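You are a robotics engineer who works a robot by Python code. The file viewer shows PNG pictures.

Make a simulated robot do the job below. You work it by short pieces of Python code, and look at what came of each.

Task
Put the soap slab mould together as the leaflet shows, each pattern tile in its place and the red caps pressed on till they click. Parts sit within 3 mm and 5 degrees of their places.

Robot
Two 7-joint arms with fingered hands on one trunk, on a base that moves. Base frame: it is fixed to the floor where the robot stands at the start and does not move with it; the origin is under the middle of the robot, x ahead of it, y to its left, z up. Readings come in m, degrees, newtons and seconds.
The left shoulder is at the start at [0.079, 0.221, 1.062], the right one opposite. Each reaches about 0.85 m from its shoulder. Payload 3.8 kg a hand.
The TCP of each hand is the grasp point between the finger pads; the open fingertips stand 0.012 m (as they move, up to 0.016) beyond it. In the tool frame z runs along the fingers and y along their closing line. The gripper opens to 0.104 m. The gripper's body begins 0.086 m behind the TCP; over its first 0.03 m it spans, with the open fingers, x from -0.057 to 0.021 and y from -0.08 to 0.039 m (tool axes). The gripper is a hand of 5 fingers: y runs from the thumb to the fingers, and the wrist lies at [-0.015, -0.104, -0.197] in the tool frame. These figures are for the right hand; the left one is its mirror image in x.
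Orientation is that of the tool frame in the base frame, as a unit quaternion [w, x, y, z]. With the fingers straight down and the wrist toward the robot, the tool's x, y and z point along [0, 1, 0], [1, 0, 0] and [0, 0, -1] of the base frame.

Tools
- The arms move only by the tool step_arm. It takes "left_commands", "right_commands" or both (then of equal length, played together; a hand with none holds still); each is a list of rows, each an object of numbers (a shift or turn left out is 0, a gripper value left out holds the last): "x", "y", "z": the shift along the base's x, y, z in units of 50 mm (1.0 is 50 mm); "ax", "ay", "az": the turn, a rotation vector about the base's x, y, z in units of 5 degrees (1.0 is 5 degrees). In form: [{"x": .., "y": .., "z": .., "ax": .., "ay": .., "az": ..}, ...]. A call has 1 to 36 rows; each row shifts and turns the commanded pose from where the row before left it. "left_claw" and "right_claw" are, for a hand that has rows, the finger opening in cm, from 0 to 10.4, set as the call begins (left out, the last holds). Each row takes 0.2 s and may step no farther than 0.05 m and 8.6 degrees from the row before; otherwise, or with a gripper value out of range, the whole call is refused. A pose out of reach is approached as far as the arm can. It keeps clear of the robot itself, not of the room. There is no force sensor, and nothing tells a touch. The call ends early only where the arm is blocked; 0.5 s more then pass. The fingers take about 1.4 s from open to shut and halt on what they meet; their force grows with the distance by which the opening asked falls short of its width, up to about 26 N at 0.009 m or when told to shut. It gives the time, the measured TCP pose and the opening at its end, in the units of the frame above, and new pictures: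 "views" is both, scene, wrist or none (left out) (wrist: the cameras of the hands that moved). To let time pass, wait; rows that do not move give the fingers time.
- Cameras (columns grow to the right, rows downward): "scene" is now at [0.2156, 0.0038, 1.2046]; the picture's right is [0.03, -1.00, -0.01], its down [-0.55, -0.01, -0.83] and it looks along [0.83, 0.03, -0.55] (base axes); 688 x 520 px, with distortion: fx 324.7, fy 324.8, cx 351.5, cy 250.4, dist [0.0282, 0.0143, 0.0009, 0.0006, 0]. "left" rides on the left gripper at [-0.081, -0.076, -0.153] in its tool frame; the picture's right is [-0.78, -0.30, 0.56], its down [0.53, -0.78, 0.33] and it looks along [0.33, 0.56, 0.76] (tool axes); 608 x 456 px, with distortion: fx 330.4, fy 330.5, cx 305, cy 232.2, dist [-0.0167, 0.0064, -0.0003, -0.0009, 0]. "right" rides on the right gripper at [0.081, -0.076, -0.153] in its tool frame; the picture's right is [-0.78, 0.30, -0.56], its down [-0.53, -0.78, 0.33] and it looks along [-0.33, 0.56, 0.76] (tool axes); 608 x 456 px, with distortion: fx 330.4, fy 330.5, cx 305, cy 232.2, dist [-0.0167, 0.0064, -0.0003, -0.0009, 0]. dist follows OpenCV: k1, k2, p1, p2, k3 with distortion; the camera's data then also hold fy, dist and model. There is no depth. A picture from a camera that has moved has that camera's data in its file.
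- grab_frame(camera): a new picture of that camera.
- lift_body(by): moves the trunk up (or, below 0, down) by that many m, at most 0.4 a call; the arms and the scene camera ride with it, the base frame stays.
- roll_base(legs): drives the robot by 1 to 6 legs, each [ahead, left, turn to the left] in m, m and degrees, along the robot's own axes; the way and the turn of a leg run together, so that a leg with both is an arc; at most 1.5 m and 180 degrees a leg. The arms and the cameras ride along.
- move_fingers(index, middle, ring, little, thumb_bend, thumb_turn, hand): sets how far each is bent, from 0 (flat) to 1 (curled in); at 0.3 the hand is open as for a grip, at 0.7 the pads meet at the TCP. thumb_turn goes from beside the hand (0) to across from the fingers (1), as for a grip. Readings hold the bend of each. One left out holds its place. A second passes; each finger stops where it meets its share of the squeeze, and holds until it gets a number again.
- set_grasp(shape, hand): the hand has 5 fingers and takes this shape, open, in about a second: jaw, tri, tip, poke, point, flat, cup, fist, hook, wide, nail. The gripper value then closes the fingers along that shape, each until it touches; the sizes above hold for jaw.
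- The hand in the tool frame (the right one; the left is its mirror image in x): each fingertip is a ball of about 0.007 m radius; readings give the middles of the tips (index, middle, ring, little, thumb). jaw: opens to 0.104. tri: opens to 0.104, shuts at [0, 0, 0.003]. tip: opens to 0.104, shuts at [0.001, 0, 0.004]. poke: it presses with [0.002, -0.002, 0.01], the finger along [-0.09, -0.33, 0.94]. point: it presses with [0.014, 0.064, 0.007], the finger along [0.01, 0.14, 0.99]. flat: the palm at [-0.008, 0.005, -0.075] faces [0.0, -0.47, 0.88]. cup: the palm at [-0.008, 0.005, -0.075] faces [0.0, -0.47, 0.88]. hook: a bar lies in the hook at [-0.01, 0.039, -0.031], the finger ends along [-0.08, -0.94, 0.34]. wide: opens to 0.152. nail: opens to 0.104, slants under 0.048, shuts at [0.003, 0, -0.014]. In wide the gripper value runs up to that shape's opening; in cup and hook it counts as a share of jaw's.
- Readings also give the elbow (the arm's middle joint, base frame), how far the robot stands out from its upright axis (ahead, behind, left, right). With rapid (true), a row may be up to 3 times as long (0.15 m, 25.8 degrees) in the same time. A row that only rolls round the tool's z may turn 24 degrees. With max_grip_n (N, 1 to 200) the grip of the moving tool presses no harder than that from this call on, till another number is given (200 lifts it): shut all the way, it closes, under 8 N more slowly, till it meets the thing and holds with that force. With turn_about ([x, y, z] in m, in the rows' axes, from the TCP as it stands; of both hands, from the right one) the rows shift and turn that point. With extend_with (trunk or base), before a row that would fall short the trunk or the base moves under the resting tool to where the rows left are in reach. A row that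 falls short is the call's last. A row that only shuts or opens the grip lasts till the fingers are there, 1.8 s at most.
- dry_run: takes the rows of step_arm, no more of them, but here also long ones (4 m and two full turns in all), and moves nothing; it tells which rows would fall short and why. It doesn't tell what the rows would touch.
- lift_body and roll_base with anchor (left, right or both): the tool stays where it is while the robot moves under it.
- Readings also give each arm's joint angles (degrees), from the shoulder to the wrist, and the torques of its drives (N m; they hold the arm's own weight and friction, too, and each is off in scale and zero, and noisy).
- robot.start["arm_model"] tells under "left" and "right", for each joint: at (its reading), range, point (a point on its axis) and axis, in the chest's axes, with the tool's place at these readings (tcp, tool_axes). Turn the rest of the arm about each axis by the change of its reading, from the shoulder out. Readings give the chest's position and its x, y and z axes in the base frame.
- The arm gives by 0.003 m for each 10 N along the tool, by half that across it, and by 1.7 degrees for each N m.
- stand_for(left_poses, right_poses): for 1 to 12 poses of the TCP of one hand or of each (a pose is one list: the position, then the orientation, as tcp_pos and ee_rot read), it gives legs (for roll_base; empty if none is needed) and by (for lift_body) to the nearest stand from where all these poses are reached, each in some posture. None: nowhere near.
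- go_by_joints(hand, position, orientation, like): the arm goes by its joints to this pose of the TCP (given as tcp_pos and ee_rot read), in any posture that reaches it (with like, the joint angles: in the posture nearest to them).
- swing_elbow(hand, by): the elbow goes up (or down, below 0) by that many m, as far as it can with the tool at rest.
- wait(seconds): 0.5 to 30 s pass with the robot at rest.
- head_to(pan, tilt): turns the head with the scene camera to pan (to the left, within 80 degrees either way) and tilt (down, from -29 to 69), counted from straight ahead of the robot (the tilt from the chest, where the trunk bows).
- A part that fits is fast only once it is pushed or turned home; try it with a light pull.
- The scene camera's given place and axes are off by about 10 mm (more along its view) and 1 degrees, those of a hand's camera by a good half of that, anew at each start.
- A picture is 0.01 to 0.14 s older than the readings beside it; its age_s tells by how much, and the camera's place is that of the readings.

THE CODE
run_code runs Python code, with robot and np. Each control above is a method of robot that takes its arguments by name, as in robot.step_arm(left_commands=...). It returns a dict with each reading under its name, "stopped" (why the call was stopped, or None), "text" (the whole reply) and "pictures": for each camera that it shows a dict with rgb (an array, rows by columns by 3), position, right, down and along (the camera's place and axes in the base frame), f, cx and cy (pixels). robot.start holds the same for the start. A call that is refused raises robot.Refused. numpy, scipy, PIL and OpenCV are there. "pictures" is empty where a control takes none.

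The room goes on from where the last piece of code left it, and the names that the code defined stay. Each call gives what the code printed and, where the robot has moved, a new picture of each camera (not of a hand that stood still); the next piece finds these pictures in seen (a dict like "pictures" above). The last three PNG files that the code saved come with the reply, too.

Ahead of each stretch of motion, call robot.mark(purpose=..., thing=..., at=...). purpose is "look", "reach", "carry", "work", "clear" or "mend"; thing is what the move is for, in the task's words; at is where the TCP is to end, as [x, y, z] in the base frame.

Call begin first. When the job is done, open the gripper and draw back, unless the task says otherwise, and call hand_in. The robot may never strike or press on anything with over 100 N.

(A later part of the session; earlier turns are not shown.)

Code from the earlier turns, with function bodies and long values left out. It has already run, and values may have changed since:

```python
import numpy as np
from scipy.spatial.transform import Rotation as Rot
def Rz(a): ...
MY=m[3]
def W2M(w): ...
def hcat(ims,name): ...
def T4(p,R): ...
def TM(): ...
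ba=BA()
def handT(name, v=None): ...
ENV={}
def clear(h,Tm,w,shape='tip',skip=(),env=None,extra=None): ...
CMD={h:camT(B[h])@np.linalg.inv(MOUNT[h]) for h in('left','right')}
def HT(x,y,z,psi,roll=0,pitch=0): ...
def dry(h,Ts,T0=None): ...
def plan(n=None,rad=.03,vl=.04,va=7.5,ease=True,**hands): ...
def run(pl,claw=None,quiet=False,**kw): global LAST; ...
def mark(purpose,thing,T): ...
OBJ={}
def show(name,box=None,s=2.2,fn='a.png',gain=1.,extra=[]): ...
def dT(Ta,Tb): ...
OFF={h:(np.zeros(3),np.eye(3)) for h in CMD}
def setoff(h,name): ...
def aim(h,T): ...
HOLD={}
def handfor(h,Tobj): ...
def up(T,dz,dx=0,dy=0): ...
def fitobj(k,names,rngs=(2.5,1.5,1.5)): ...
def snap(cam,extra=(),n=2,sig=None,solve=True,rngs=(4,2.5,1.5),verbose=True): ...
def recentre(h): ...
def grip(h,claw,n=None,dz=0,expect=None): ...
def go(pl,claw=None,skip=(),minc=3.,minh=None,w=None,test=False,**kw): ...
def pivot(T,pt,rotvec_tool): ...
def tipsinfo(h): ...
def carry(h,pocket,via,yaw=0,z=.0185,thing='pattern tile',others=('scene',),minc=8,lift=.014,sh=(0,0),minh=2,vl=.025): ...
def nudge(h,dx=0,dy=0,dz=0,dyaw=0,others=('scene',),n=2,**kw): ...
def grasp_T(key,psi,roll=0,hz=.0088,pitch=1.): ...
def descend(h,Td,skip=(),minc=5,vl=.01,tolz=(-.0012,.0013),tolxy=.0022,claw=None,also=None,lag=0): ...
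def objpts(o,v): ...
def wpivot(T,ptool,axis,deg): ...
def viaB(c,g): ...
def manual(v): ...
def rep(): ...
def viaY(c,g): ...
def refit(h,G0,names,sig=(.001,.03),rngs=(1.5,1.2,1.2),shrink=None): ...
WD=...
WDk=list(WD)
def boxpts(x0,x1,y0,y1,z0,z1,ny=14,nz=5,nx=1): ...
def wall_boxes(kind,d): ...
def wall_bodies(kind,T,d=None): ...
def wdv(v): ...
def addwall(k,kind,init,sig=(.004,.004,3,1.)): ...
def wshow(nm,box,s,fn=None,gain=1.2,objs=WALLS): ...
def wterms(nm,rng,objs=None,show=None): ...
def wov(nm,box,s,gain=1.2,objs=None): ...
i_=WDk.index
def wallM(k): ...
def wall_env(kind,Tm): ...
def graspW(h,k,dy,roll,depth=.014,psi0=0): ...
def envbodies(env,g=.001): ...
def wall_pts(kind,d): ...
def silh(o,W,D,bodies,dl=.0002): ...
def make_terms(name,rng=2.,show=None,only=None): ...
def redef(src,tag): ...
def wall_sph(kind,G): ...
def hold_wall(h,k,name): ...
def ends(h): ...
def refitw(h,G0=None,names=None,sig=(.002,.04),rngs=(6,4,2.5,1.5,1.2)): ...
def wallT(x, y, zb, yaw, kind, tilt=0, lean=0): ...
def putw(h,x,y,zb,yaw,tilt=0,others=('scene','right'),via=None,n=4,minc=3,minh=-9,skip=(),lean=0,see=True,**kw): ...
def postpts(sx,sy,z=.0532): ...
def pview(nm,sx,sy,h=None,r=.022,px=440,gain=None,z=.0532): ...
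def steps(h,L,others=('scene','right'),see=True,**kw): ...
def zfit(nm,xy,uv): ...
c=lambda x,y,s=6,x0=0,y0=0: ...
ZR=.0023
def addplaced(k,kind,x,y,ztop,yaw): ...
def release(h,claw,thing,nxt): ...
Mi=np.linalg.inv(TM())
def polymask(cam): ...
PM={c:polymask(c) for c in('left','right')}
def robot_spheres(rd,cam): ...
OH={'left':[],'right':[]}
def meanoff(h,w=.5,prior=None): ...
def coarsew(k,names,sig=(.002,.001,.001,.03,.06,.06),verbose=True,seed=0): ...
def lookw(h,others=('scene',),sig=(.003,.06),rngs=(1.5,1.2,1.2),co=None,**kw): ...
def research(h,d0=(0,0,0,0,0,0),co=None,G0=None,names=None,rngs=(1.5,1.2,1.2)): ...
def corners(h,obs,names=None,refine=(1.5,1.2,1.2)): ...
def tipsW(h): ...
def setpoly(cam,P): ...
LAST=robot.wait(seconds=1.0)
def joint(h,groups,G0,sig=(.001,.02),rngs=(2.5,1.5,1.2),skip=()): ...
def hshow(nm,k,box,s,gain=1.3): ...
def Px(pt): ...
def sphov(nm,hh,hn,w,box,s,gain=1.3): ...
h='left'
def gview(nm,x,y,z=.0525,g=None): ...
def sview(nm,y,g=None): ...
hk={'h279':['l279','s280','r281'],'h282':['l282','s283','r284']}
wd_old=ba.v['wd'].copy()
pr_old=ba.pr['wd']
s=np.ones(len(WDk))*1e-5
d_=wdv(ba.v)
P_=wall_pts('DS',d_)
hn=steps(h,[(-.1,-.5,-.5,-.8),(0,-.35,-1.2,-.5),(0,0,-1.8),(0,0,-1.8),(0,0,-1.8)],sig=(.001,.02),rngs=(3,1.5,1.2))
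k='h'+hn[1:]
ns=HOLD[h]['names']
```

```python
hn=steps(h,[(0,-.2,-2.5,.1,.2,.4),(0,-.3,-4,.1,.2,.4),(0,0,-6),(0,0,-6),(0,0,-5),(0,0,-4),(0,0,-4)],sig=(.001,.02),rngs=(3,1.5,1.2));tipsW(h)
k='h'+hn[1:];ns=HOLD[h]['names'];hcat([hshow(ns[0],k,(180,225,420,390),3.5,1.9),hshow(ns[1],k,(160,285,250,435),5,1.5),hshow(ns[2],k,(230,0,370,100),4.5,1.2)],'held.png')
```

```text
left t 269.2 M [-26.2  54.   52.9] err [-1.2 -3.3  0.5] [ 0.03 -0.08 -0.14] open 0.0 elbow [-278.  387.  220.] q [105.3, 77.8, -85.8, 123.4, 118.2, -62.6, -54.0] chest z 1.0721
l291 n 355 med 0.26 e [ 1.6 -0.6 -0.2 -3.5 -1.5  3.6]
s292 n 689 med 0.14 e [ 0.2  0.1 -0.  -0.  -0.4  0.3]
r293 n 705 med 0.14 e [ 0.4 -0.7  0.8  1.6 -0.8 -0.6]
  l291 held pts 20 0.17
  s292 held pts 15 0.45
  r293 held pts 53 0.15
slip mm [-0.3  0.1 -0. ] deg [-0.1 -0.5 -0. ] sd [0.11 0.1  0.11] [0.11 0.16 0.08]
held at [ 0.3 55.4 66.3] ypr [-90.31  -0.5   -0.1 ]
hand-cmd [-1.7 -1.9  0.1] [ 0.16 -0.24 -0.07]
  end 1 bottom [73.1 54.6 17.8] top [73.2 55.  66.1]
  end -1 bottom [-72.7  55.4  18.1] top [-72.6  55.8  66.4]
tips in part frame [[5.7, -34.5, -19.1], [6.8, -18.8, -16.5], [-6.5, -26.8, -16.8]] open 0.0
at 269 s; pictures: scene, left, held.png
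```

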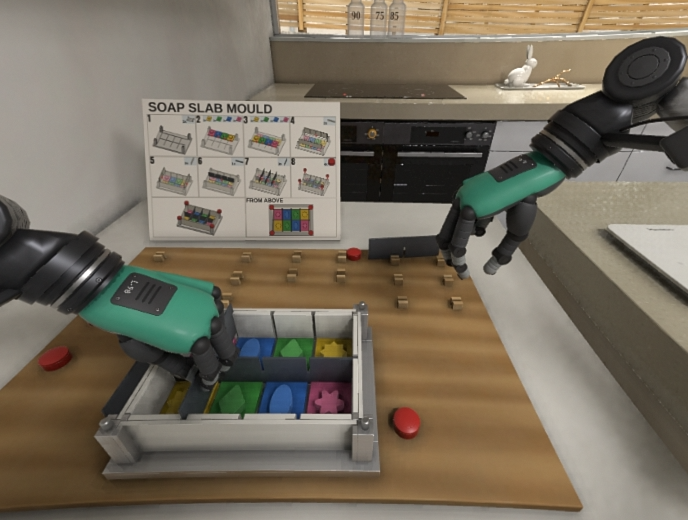

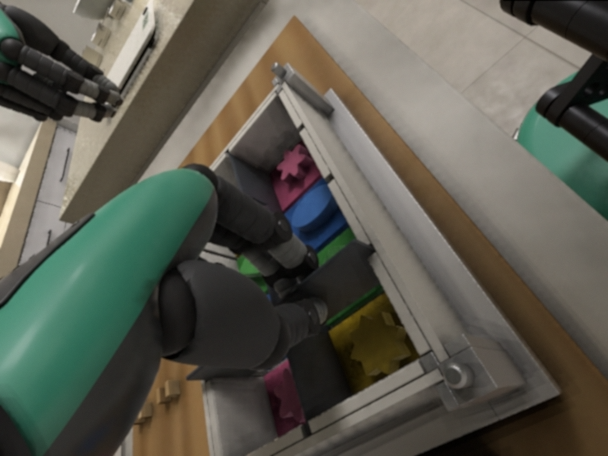

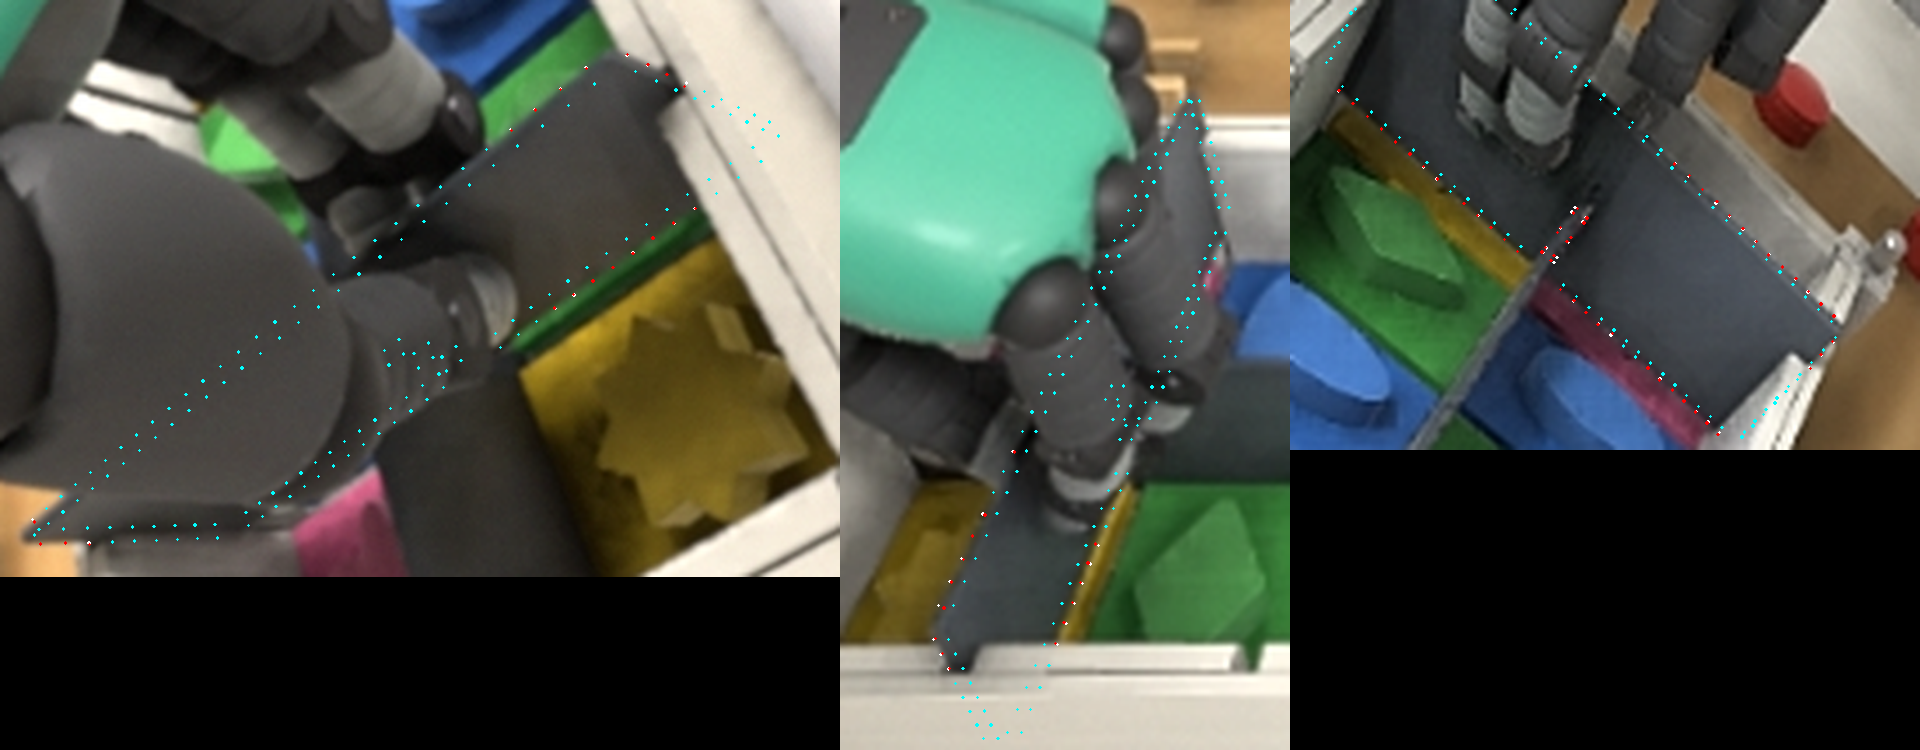

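```python
print(clear(h,Mi@up(CMD[h],-.0165),.003,'tri'))
hn=steps(h,[(0,0,-4),(0,0,-4),(0,0,-3),(0,0,-2),(0,0,-2),(0,0,-1.4)],sig=(.001,.02),rngs=(3,1.5,1.2));tipsW(h)
k='h'+hn[1:];ns=HOLD[h]['names'];hcat([hshow(ns[0],k,(180,225,420,390),3.5,1.9),hshow(ns[1],k,(160,285,250,435),5,1.5),hshow(ns[2],k,(230,0,370,100),4.5,1.2)],'held.png')
```

```text
(np.float64(5.5), 'DLp')
left t 270.7 M [-26.4  54.7  36.1] err [-1.4 -2.5  0.1] [ 0.02 -0.08 -0.03] open 0.0 elbow [-279.  384.  215.] q [103.4, 77.9, -86.7, 123.6, 116.9, -60.7, -55.0] chest z 1.0721
l294 n 334 med 0.28 e [ 0.5 -0.9 -0.4 -3.8  0.5  0.8]
s295 n 662 med 0.14 e [ 0.3  0.1  0.  -0.  -0.5  0.4]
r296 n 660 med 0.14 e [ 0.1 -0.8  0.9  1.5 -0.  -0.7]
  l294 held pts 5 0.19
  s295 held pts 8 0.25
  r296 held pts 19 0.17
slip mm [-0.6  0.1 -0.5] deg [0.1 0.6 0.6] sd [0.13 0.24 0.14] [0.15 0.97 0.13]
held at [ 0.6 55.9 50. ] ypr [-89.63   0.12   0.04]
hand-cmd [-1.4 -2.1  0.7] [ 0.21 -0.26 -0.02]
  end 1 bottom [73.5 56.4  1.7] top [73.5 56.3 50. ]
  end -1 bottom [-72.3  55.5   1.6] top [-72.3  55.4  49.9]
tips in part frame [[6.1, -34.7, -18.5], [5.6, -19.1, -16.2], [-6.1, -26.8, -16.4]] open 0.0
at 271 s; pictures: scene, left, held.png
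```

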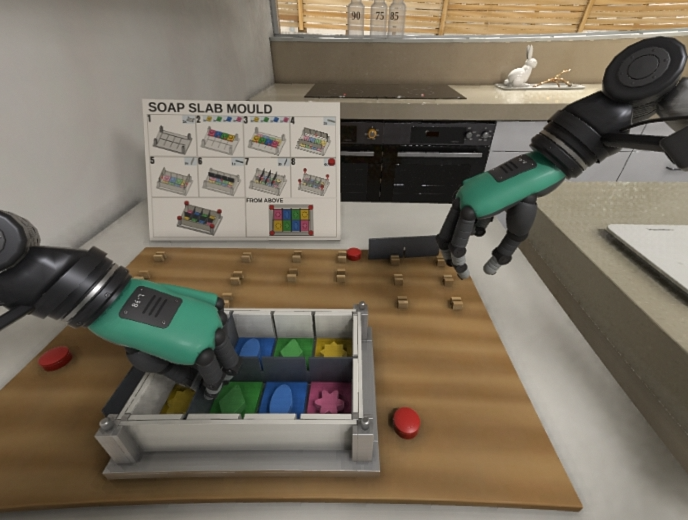

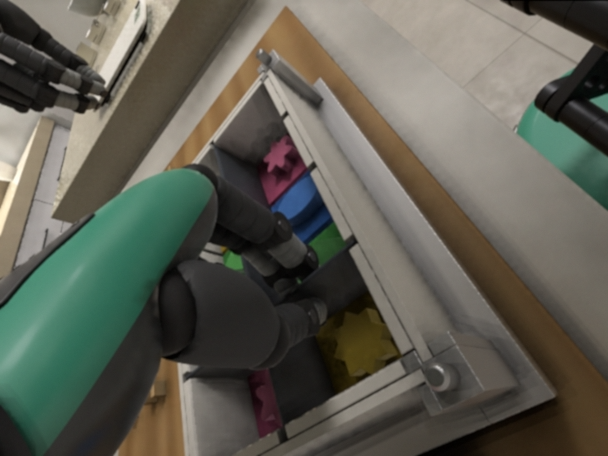

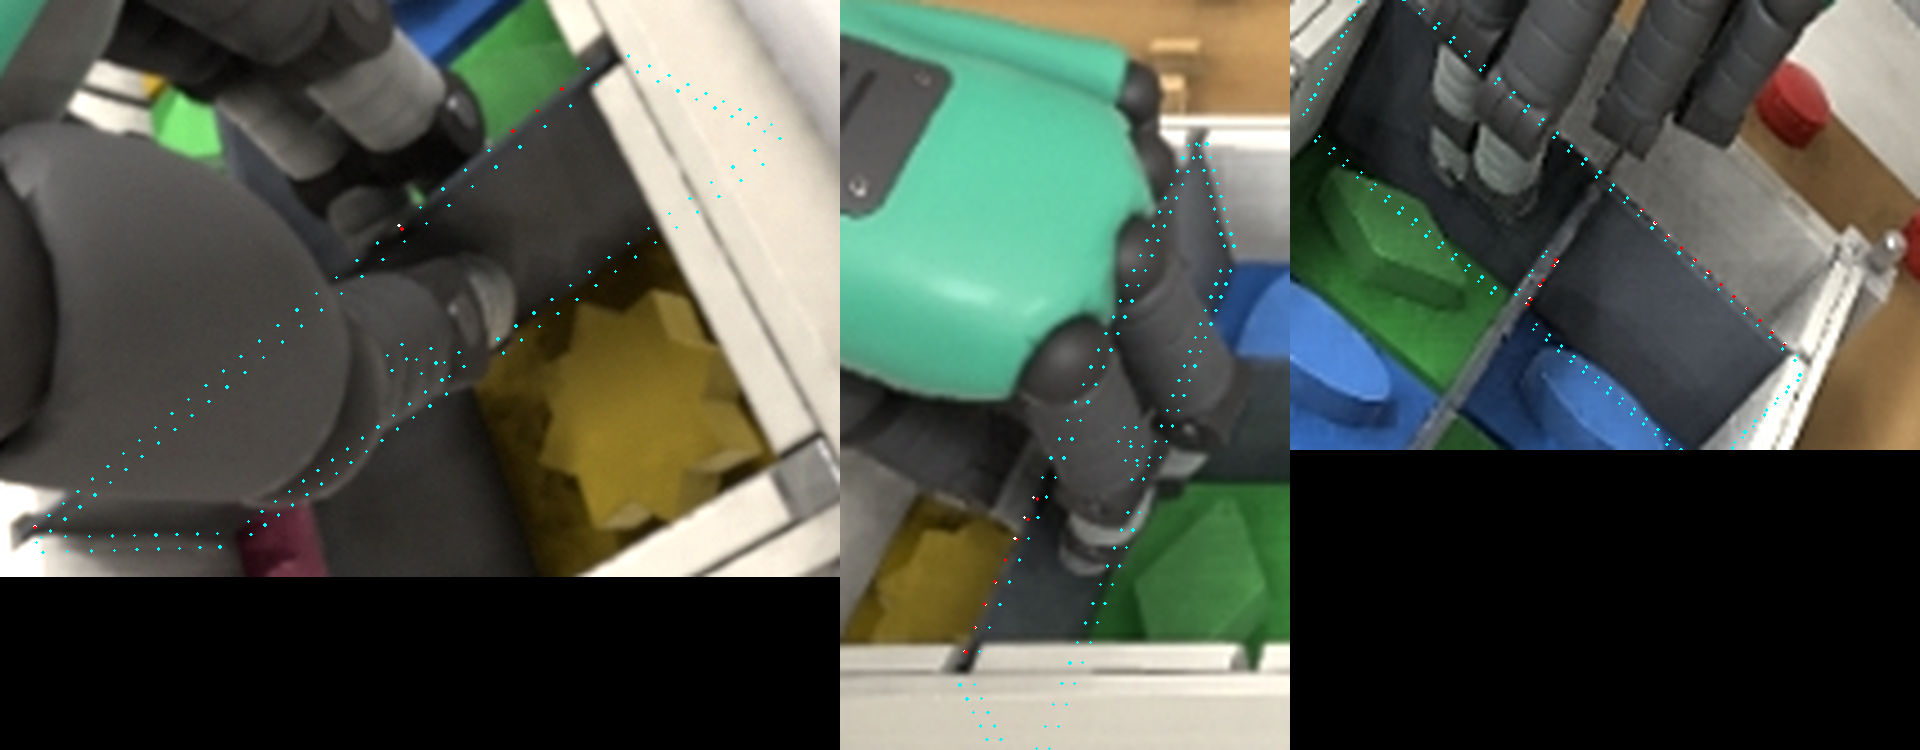

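```python
Tpark=HT(.13,.25,.12,-80,0)
release('left',1.5,'first short divider',Tpark)
addplaced('D2p','DS',0,.0553,.0503,-90)
T0=CMD['left'];go(plan(left=[up(T0,.055),Tpark],rad=.025,vl=.045),minc=2.5)
ns=[snap(c) for c in('left','scene','right')]
for k in('D2p','DLp','D1','SW2p'): fitobj(k,ns)
for k in('D2p','DLp','D1','SW2p'): ENV[k]=wall_env(OBJ[k]['kind'],wallM(k))
show(ns[0],(300,60,608,330),4,'a.png',1.5)
h='right'
for pt in(10,12,14):
    for off in(0,.001):
        T=graspW(h,'D1',-.025,-5,.014,90)@Px(pt)@T4([0,off,0],np.eye(3))
        print(pt,off,(W2M(T[:3,3])*1000).round(1),[(w,clear(h,Mi@T,w/1e3,'tri',skip=('D1',))[0].item(),clear(h,Mi@T,w/1e3,'tri',env={'D1':ENV['D1']})[0].item()) for w in(3,12,14)])
```

```text
left t 272.4 M [-26.4  54.7  36.2] err [-1.4 -2.5  0.2] [ 0.03 -0.08 -0.14] open 0.0141 elbow [-279.  384.  215.] q [103.4, 77.9, -86.7, 123.6, 116.9, -60.7, -55.0] chest z 1.0721
tips [-0.008   0.0134  0.0035] [0.0097 0.0148 0.0041] [ 0.0253 -0.0065 -0.0571] [-0.0007 -0.0156  0.0037] [0.64, 0.64, 0.96, 0.97, 0.65, 1.0]
left 9 rows; hand (4.1, 'D2p', 1) load (99, '', 0) 
left t 274.6 M [128.3 248.2 121. ] err [-1.7 -1.8  1. ] [-0.04  0.23  0.01] open 0.0141 elbow [-194.  340.  241.] q [111.1, 58.6, -81.5, 60.0, 122.0, -94.1, -71.3] chest z 1.0705
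l297 n 568 med 0.22 e [ 1.4 -0.5  0.7  1.   1.1 -0.8]
s298 n 844 med 0.16 e [ 0.3  0.1 -0.2  0.1 -0.5  0.6]
r299 n 757 med 0.14 e [ 0.5 -0.5  0.7  2.1 -0.8 -0.6]
D2p [ 0.  54.5 50.6] [-90.17   0.39   0.51] sd [0.14 0.08 0.07] [0.11 0.11 0.3 ] [np.float64(0.22), np.float64(0.12), np.float64(0.16)]
DLp [-0.3  0.6 49.8] [ 0.02  0.04 -0.08] sd [0.06 0.2  0.15] [0.04 0.13 0.13] [np.float64(0.2), np.float64(0.22), np.float64(0.24)]
D1 [   19.7   150.3 89197. ] [0.] sd [ 0.09  0.06 84.04] [0.02] [np.float64(0.47), np.float64(0.52)]
SW2p [ -0.2 116.8  52.6] [90.02 -0.04 -0.14] sd [0.17 0.04 0.05] [0.06 0.07 0.12] [np.float64(0.07), np.float64(0.06), np.float64(0.14)]
10 0 [ 44.7 149.9  20.7] [(3, 3.8, -0.8), (12, 1.2, 3.4), (14, 0.6, 4.3)]
10 0.001 [ 44.8 150.9  20.5] [(3, 4.6, -0.9), (12, 2.2, 3.5), (14, 1.6, 4.4)]
12 0 [ 44.7 149.9  20.7] [(3, 5.1, -1.0), (12, 2.3, 3.1), (14, 1.6, 4.0)]
12 0.001 [ 44.8 150.9  20.5] [(3, 6.1, -0.8), (12, 3.2, 3.1), (14, 2.6, 4.0)]
14 0 [ 44.7 149.9  20.7] [(3, 6.2, -1.2), (12, 3.3, 2.8), (14, 2.7, 3.7)]
14 0.001 [ 44.8 150.9  20.4] [(3, 7.1, -1.2), (12, 4.3, 2.7), (14, 3.7, 3.5)]
at 275 s; pictures: scene, left, a.png
```

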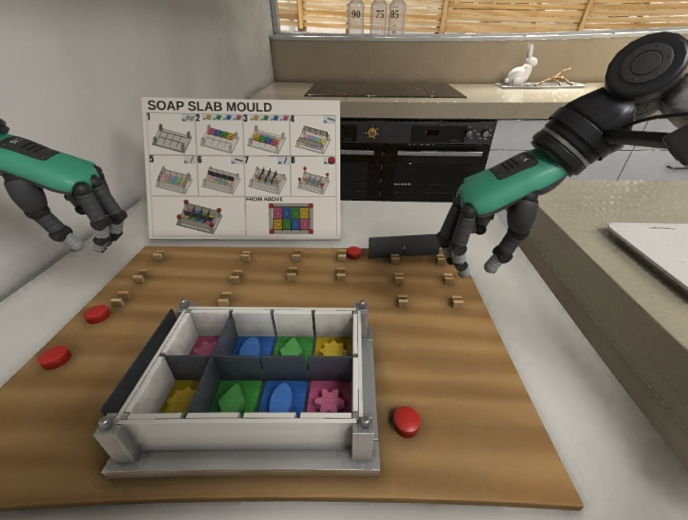

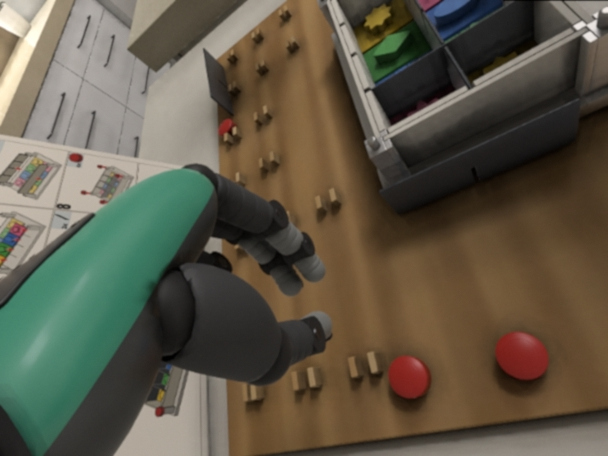

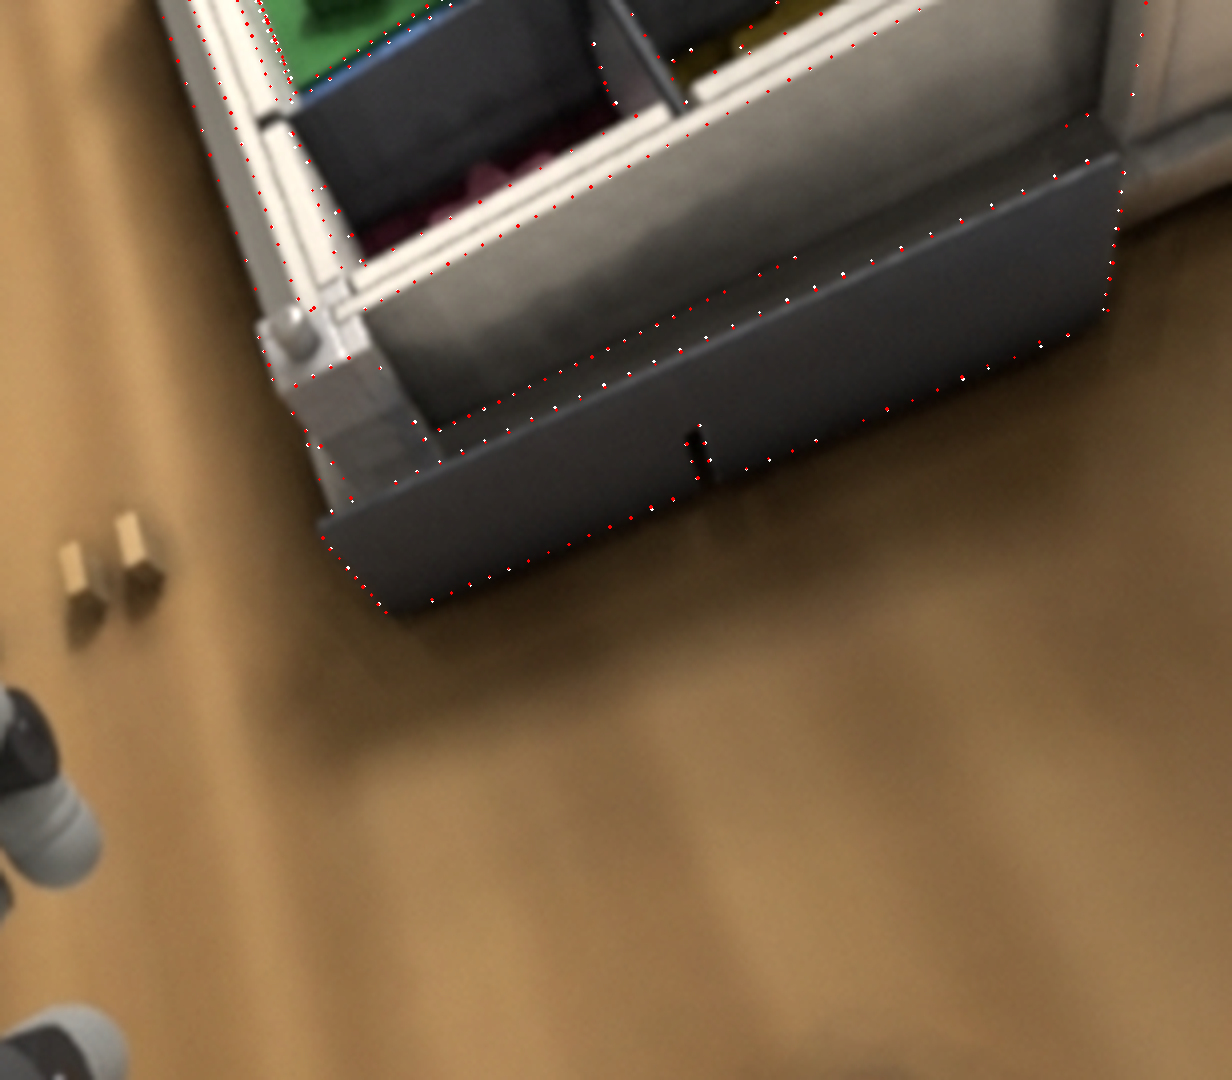

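```python
ba.v['D1'][1]=.1500;ba.v['D1'][2]=89.45;ENV['D1']=wall_env('DS',wallM('D1'))
Tg=graspW(h,'D1',.025,-5,.014,90)@Px(13)@T4([0,.001,0],np.eye(3));print(W2M(Tg[:3,3]),clear(h,Mi@Tg,.012,'tri',skip=('D1',)),clear(h,Mi@Tg,.012,'tri',env={'D1':ENV['D1']}))
print(dry(h,[up(Tg,.08),up(Tg,.035),Tg]))
mark('reach','second short divider',Tg)
OFF[h]=(Rz(MY)@np.array([.0003,-.0002,-.0015]),np.eye(3))
go(plan(right=[HT(.02,.0,.125,90,-3,7),up(Tg,.085,0,-.012),aim(h,up(Tg,.034))],rad=.025,vl=.045),claw={h:1.25},minc=4)
n=snap(h);print(*dT(handT(n),up(Tg,.034)));setoff(h,n)
nl=snap('left');fitobj('D1',[n,nl]);print(np.array(LAST['right_fingertips']))
show(n,(100,100,460,400),3.5,'a.png',1.2)
```

```text
[-0.0052  0.1512  0.0205] (np.float64(4.1), 'SW2p') (np.float64(2.9), 'D1')
every row is in reach
right 12 rows; hand (9.6, 'D1', 12) load (99, '', 0) 
right t 277.5 M [ -6.7 151.1  56.2] err [-1.1 -0.3  0.3] [-0.07  0.05  0.04] open 0.0127 elbow [-120. -217.  255.] q [112.1, -18.5, -89.5, 58.8, 98.8, -67.7, -14.7] chest z 1.074
r300 n 233 med 0.21 e [-1.  -1.7  1.2 -4.4 -1.3 -3.3]
[-1.8  0.3  0.7] [-0.29 -0.13  0.07]
hand-cmd [-1.5  0.1 -0.8] [-0.29 -0.13  0.07]
l301 n 284 med 0.22 e [ 1.5 -0.6  0.2 -0.4  0.8 -0.2]
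D1 [   19.7   150.3 89099.8] [0.01] sd [ 0.11  0.06 74.37] [0.02] [np.float64(0.18), np.float64(0.23)]
[[ 0.009   0.0135  0.0047]
 [-0.0086  0.0142  0.0043]
 [-0.0253 -0.0065 -0.0551]
 [-0.036  -0.0075 -0.0621]
 [ 0.0002 -0.0137  0.0034]]
at 277 s; pictures: scene, right, a.png
```

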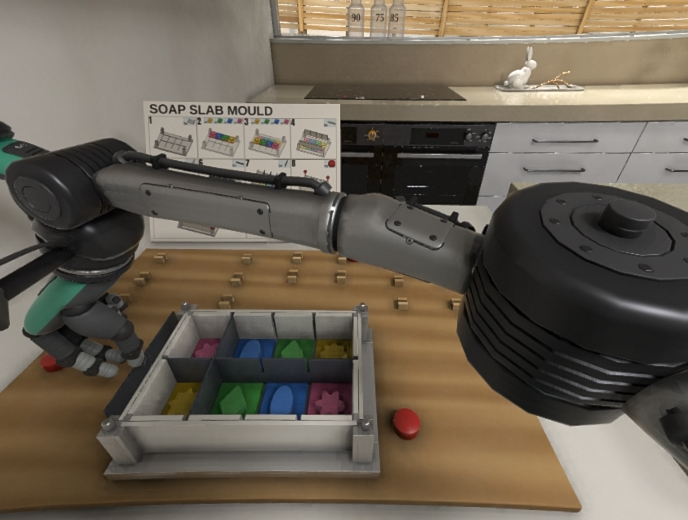

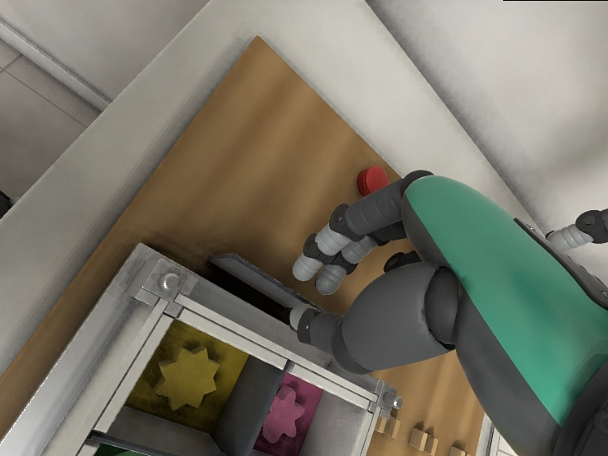

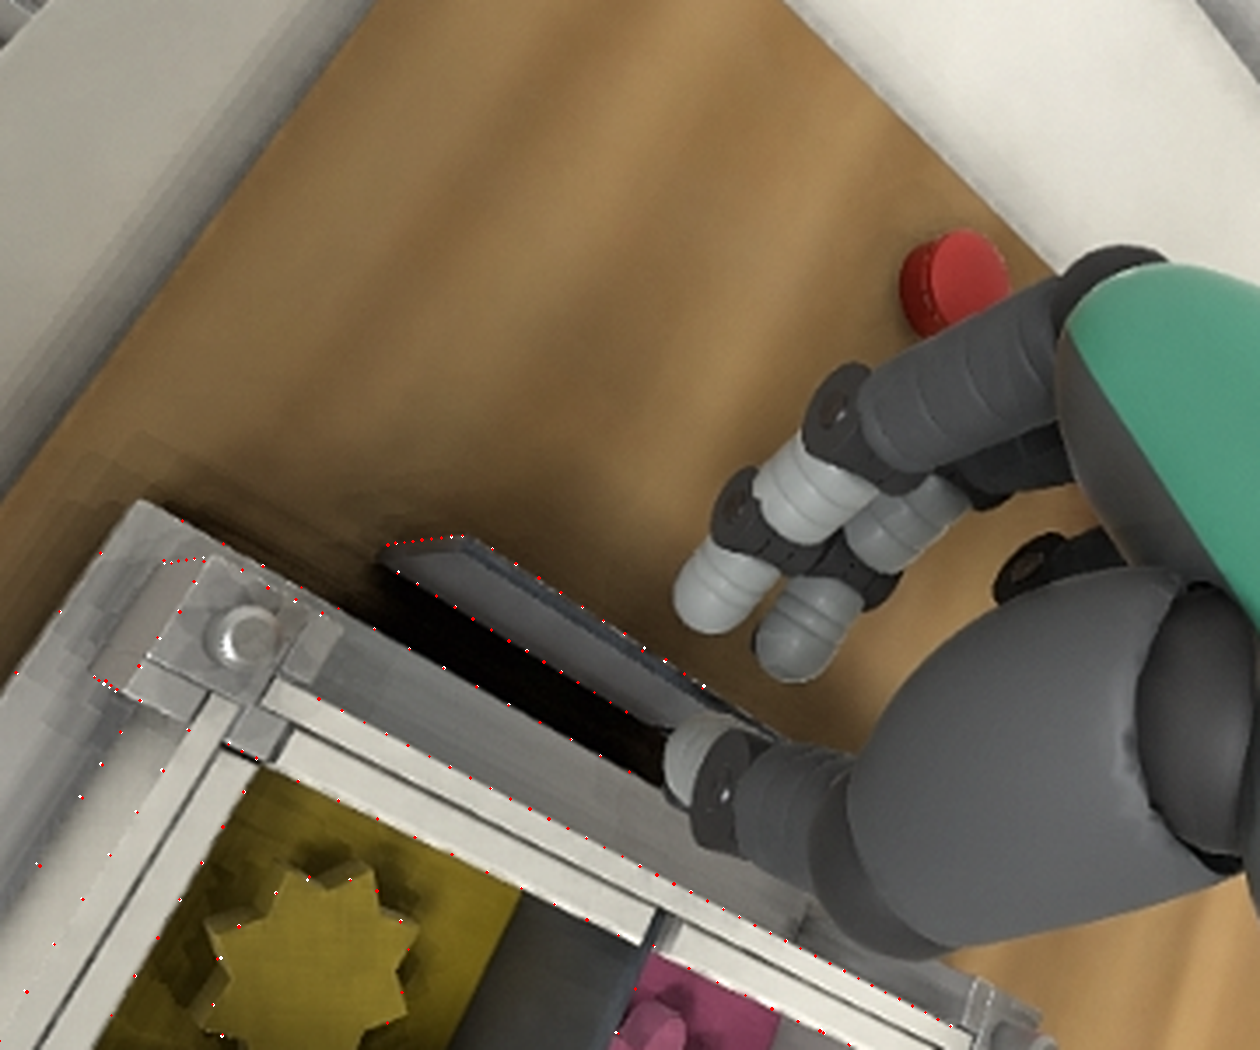

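```python
ENV['D1']=wall_env('DS',wallM('D1'))
OFF[h]=(Rz(MY)@np.array([-.0008,0,-.001]),OFF[h][1])
go(plan(vl=.009,right=[aim(h,Tg)]),minc=2,skip=('D1',))
n=snap(h);d=dT(handT(n),Tg);print('at grasp',*d)
assert np.abs(d[0]).max()<2.5
hold_wall(h,'D1',n)
r=grip(h,.02,n=9)
r=run({h:[CMD[h].copy()]})
print(np.array(LAST['right_fingertips']),LAST['right_bend'])
hn=lookw(h,('scene','left'),co=(.003,.001,.001,.015,.12,.05));tipsW(h)
```

```text
right 6 rows; hand (3.8, 'SW2p', 5) load (99, '', 0) 
right t 279.0 M [ -4.8 149.2  18.9] err [-0.4 -2.  -2.5] [-0.25 -0.07  0.11] open 0.0127 elbow [-118. -220.  236.] q [108.4, -18.2, -91.8, 59.6, 96.3, -64.9, -14.5] chest z 1.0739
r302 n 182 med 0.23 e [-1.3 -1.4  0.8 -1.5  0.  -3.6]
at grasp [ 0.3 -0.7 -0.5] [-0.09 -0.14  0.08]
right t 280.3 M [ -4.9 149.2  18.8] err [-0.5 -2.  -2.6] [-0.25 -0.07  0.11] open 0.0011 elbow [-118. -220.  236.] q [108.4, -18.2, -91.8, 59.6, 96.3, -64.9, -14.5] chest z 1.0739
tips [0.0089 0.0061 0.0043] [-0.009   0.0065  0.0046] [-0.0252 -0.0073 -0.0602] [-0.0001 -0.0071  0.0015] [0.7, 0.7, 0.98, 0.99, 0.69, 1.0]
right t 280.7 M [ -4.8 149.2  18.8] err [-0.4 -2.  -2.6] [-0.25 -0.07  0.11] open 0.002 elbow [-118. -220.  236.] q [108.4, -18.2, -91.8, 59.6, 96.3, -64.9, -14.5] chest z 1.0739
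[[ 0.0087  0.0049  0.0046]
 [-0.0085  0.0076  0.0037]
 [-0.0238 -0.0073 -0.0628]
 [-0.0371 -0.0066 -0.0683]
 [-0.0004 -0.0076  0.0014]] [0.7, 0.7, 1.0, 1.0, 0.69, 1.0]
r303 n 179 med 0.23 e [-1.1 -1.4  0.7 -0.5 -0.7 -2.4]
s304 n 445 med 0.14 e [ 0.6 -0.3  0.2 -1.  -1.3  1.1]
l305 n 259 med 0.24 e [ 1.5 -0.5  0.3 -0.2  0.8 -0.4]
  coarse [ 3.5  0.1 -0.7] [ 0.4 16.6  1.7]
  r303 held pts 24 0.12
  s304 held pts 24 0.17
  l305 held pts 20 0.22
slip mm [ 3.7 -0.2 -1.3] deg [-0.1 16.8  1.5] sd [0.11 0.13 0.26] [0.19 0.15 0.12]
held at [ 19.8 154.   33.4] ypr [90.62 16.77  0.24]
hand-cmd [-0.5 -0.7 -1.3] [-0.32 -0.18  0.13]
  end 1 bottom [-53.1 139.3 -12.5] top [-53.1 153.3  33.7]
  end -1 bottom [ 92.7 140.8 -13.1] top [ 92.8 154.7  33.1]
tips in part frame [[6.4, 32.9, -18.8], [8.2, 15.7, -16.3], [-6.7, 24.6, -15.6]] open 0.002
at 281 s; pictures: scene, right, held.png
```

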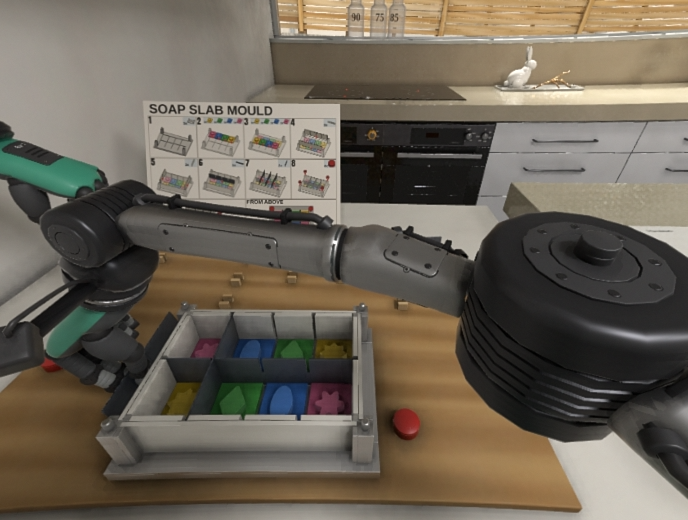

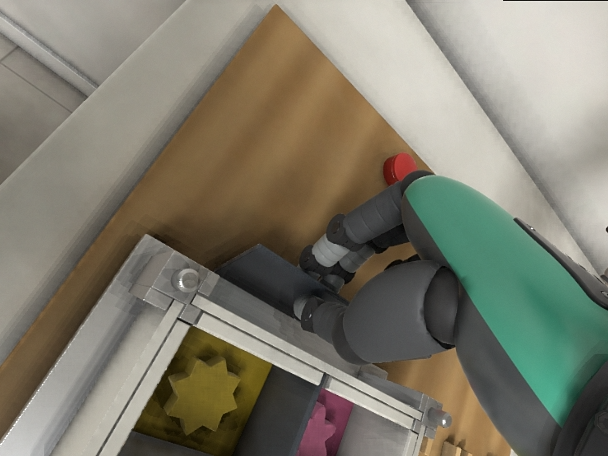

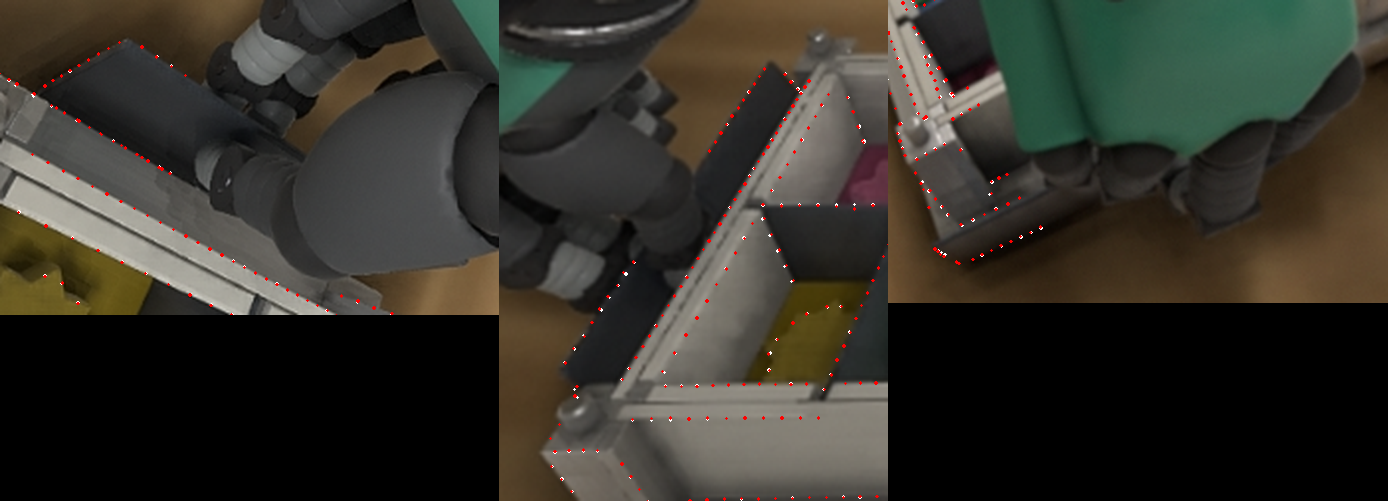

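```python
mark('carry','second short divider',handfor(h,wallT(0,0,ZR,90,'DS')))
OFF[h]=(Rz(MY)@np.array([0,-.0004,-.0015]),np.eye(3))
W_=[up(CMD[h],.045,0,.003),aim(h,handfor(h,wallT(.017,.143,.074,90,'DS',0,10))),aim(h,handfor(h,wallT(.008,.075,.084,90,'DS',0,3))),aim(h,handfor(h,wallT(0,.008,.078,90,'DS'))),aim(h,handfor(h,wallT(-.0003,.0003,.064,90,'DS')))]
print(dry(h,W_+[aim(h,handfor(h,wallT(0,0,0,90,'DS')))]),clear(h,Mi@handfor(h,wallT(0,0,ZR,90,'DS')),.014,'tri'))
go(plan(right=W_,rad=.018,vl=.028,va=6),minc=3,minh=5)
hn=lookw(h,('scene','left'),co=(.002,.001,.002,.03,.06,.05));tipsW(h)
```

```text
every row is in reach (np.float64(3.4), 'DLp')
right 11 rows; hand (8.1, 'SW2p', 1) load (12.2, 'postFL3', 1) 
right t 283.4 M [-25.4  -0.   98. ] err [-0.3 -1.5 -2. ] [-0.18 -0.04 -0.28] open 0.002 elbow [-115. -434.  250.] q [110.5, 24.6, -84.5, 106.3, 98.4, -55.3, -8.1] chest z 1.0736
r306 n 419 med 0.21 e [-1.3 -0.4 -0.2  0.8  0.2  2.2]
s307 n 440 med 0.15 e [ 0.5 -0.4  0.2 -1.1 -0.8  0.8]
l308 n 486 med 0.19 e [ 1.2 -0.2 -0.2 -0.3  1.   0.5]
  coarse [ 1.1  0.1 -0.8] [0.2 0.5 0.8]
  r306 held pts 25 0.07
  s307 held pts 29 0.13
  l308 held pts 22 0.37
slip mm [ 0.6 -0.2 -0.7] deg [0.6 0.3 0.4] sd [0.22 0.12 0.19] [0.18 0.16 0.19]
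held at [ -0.6   0.5 111.8] ypr [90.05  0.43  0.41]
hand-cmd [-0.4 -0.7 -1.4] [-0.11 -0.19 -0.36]
  end 1 bottom [-73.9   0.1  64.1] top [-73.5   0.4 112.4]
  end -1 bottom [72.   0.2 63. ] top [ 72.3   0.6 111.3]
tips in part frame [[6.1, 32.8, -18.4], [7.8, 15.7, -15.7], [-7.1, 24.6, -15.3]] open 0.002
at 283 s; pictures: scene, right, held.png
```

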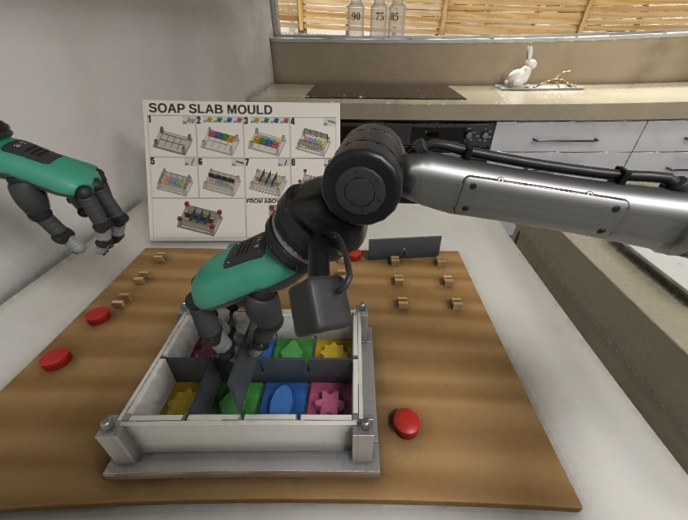

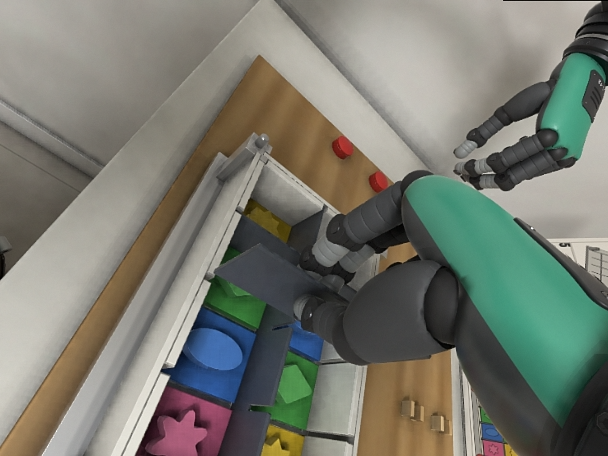

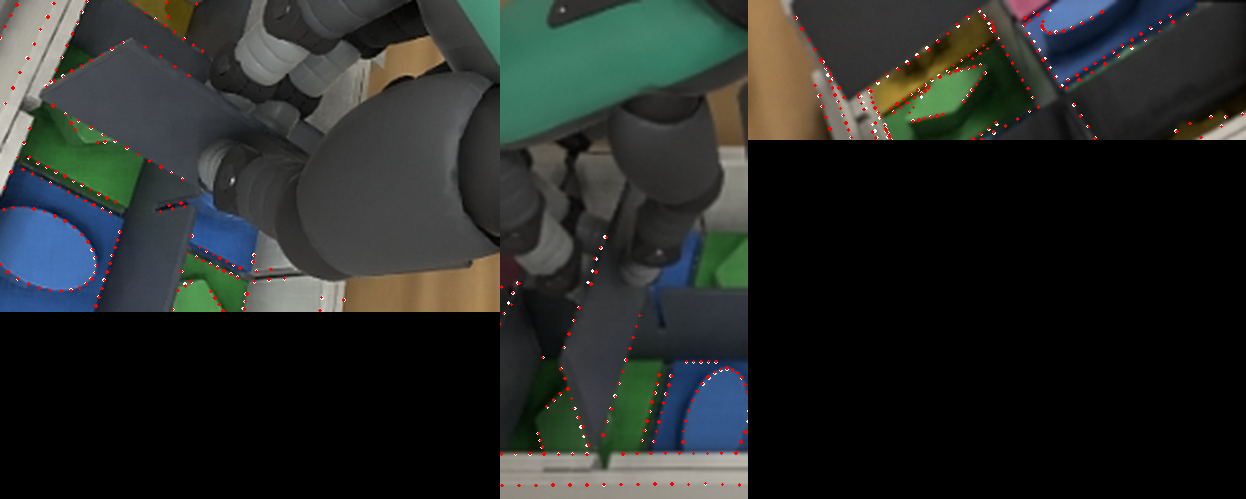

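```python
PM['right'][354:375,392:440]=False
refitw(h,None,None,(.001,.02),(2,1.5,1.2))
k='h'+hn[1:];ns=HOLD[h]['names'];hcat([hshow(ns[0],k,(200,230,450,380),3.6,1.5),hshow(ns[1],k,(205,285,285,420),5,1.7),hshow(ns[2],k,(330,0,500,60),3.5,2)],'held.png')
```

```text
[(31, np.float64(0.06)), (30, np.float64(0.14)), (21, np.float64(0.21))]
slip mm [-0.4  0.1  0.4] deg [-0.2 -0.1 -0.2] held at [ -0.7   0.1 112.3] ypr [89.85  0.34  0.25]
hand-cmd [-0.4 -0.7 -1.4] [-0.11 -0.18 -0.36]
  end 1 bottom [-73.8   0.   64.3] top [-73.6   0.3 112.6]
  end -1 bottom [72.  -0.3 63.6] top [ 72.2  -0.  112. ]
at 283 s; pictures: held.png
```

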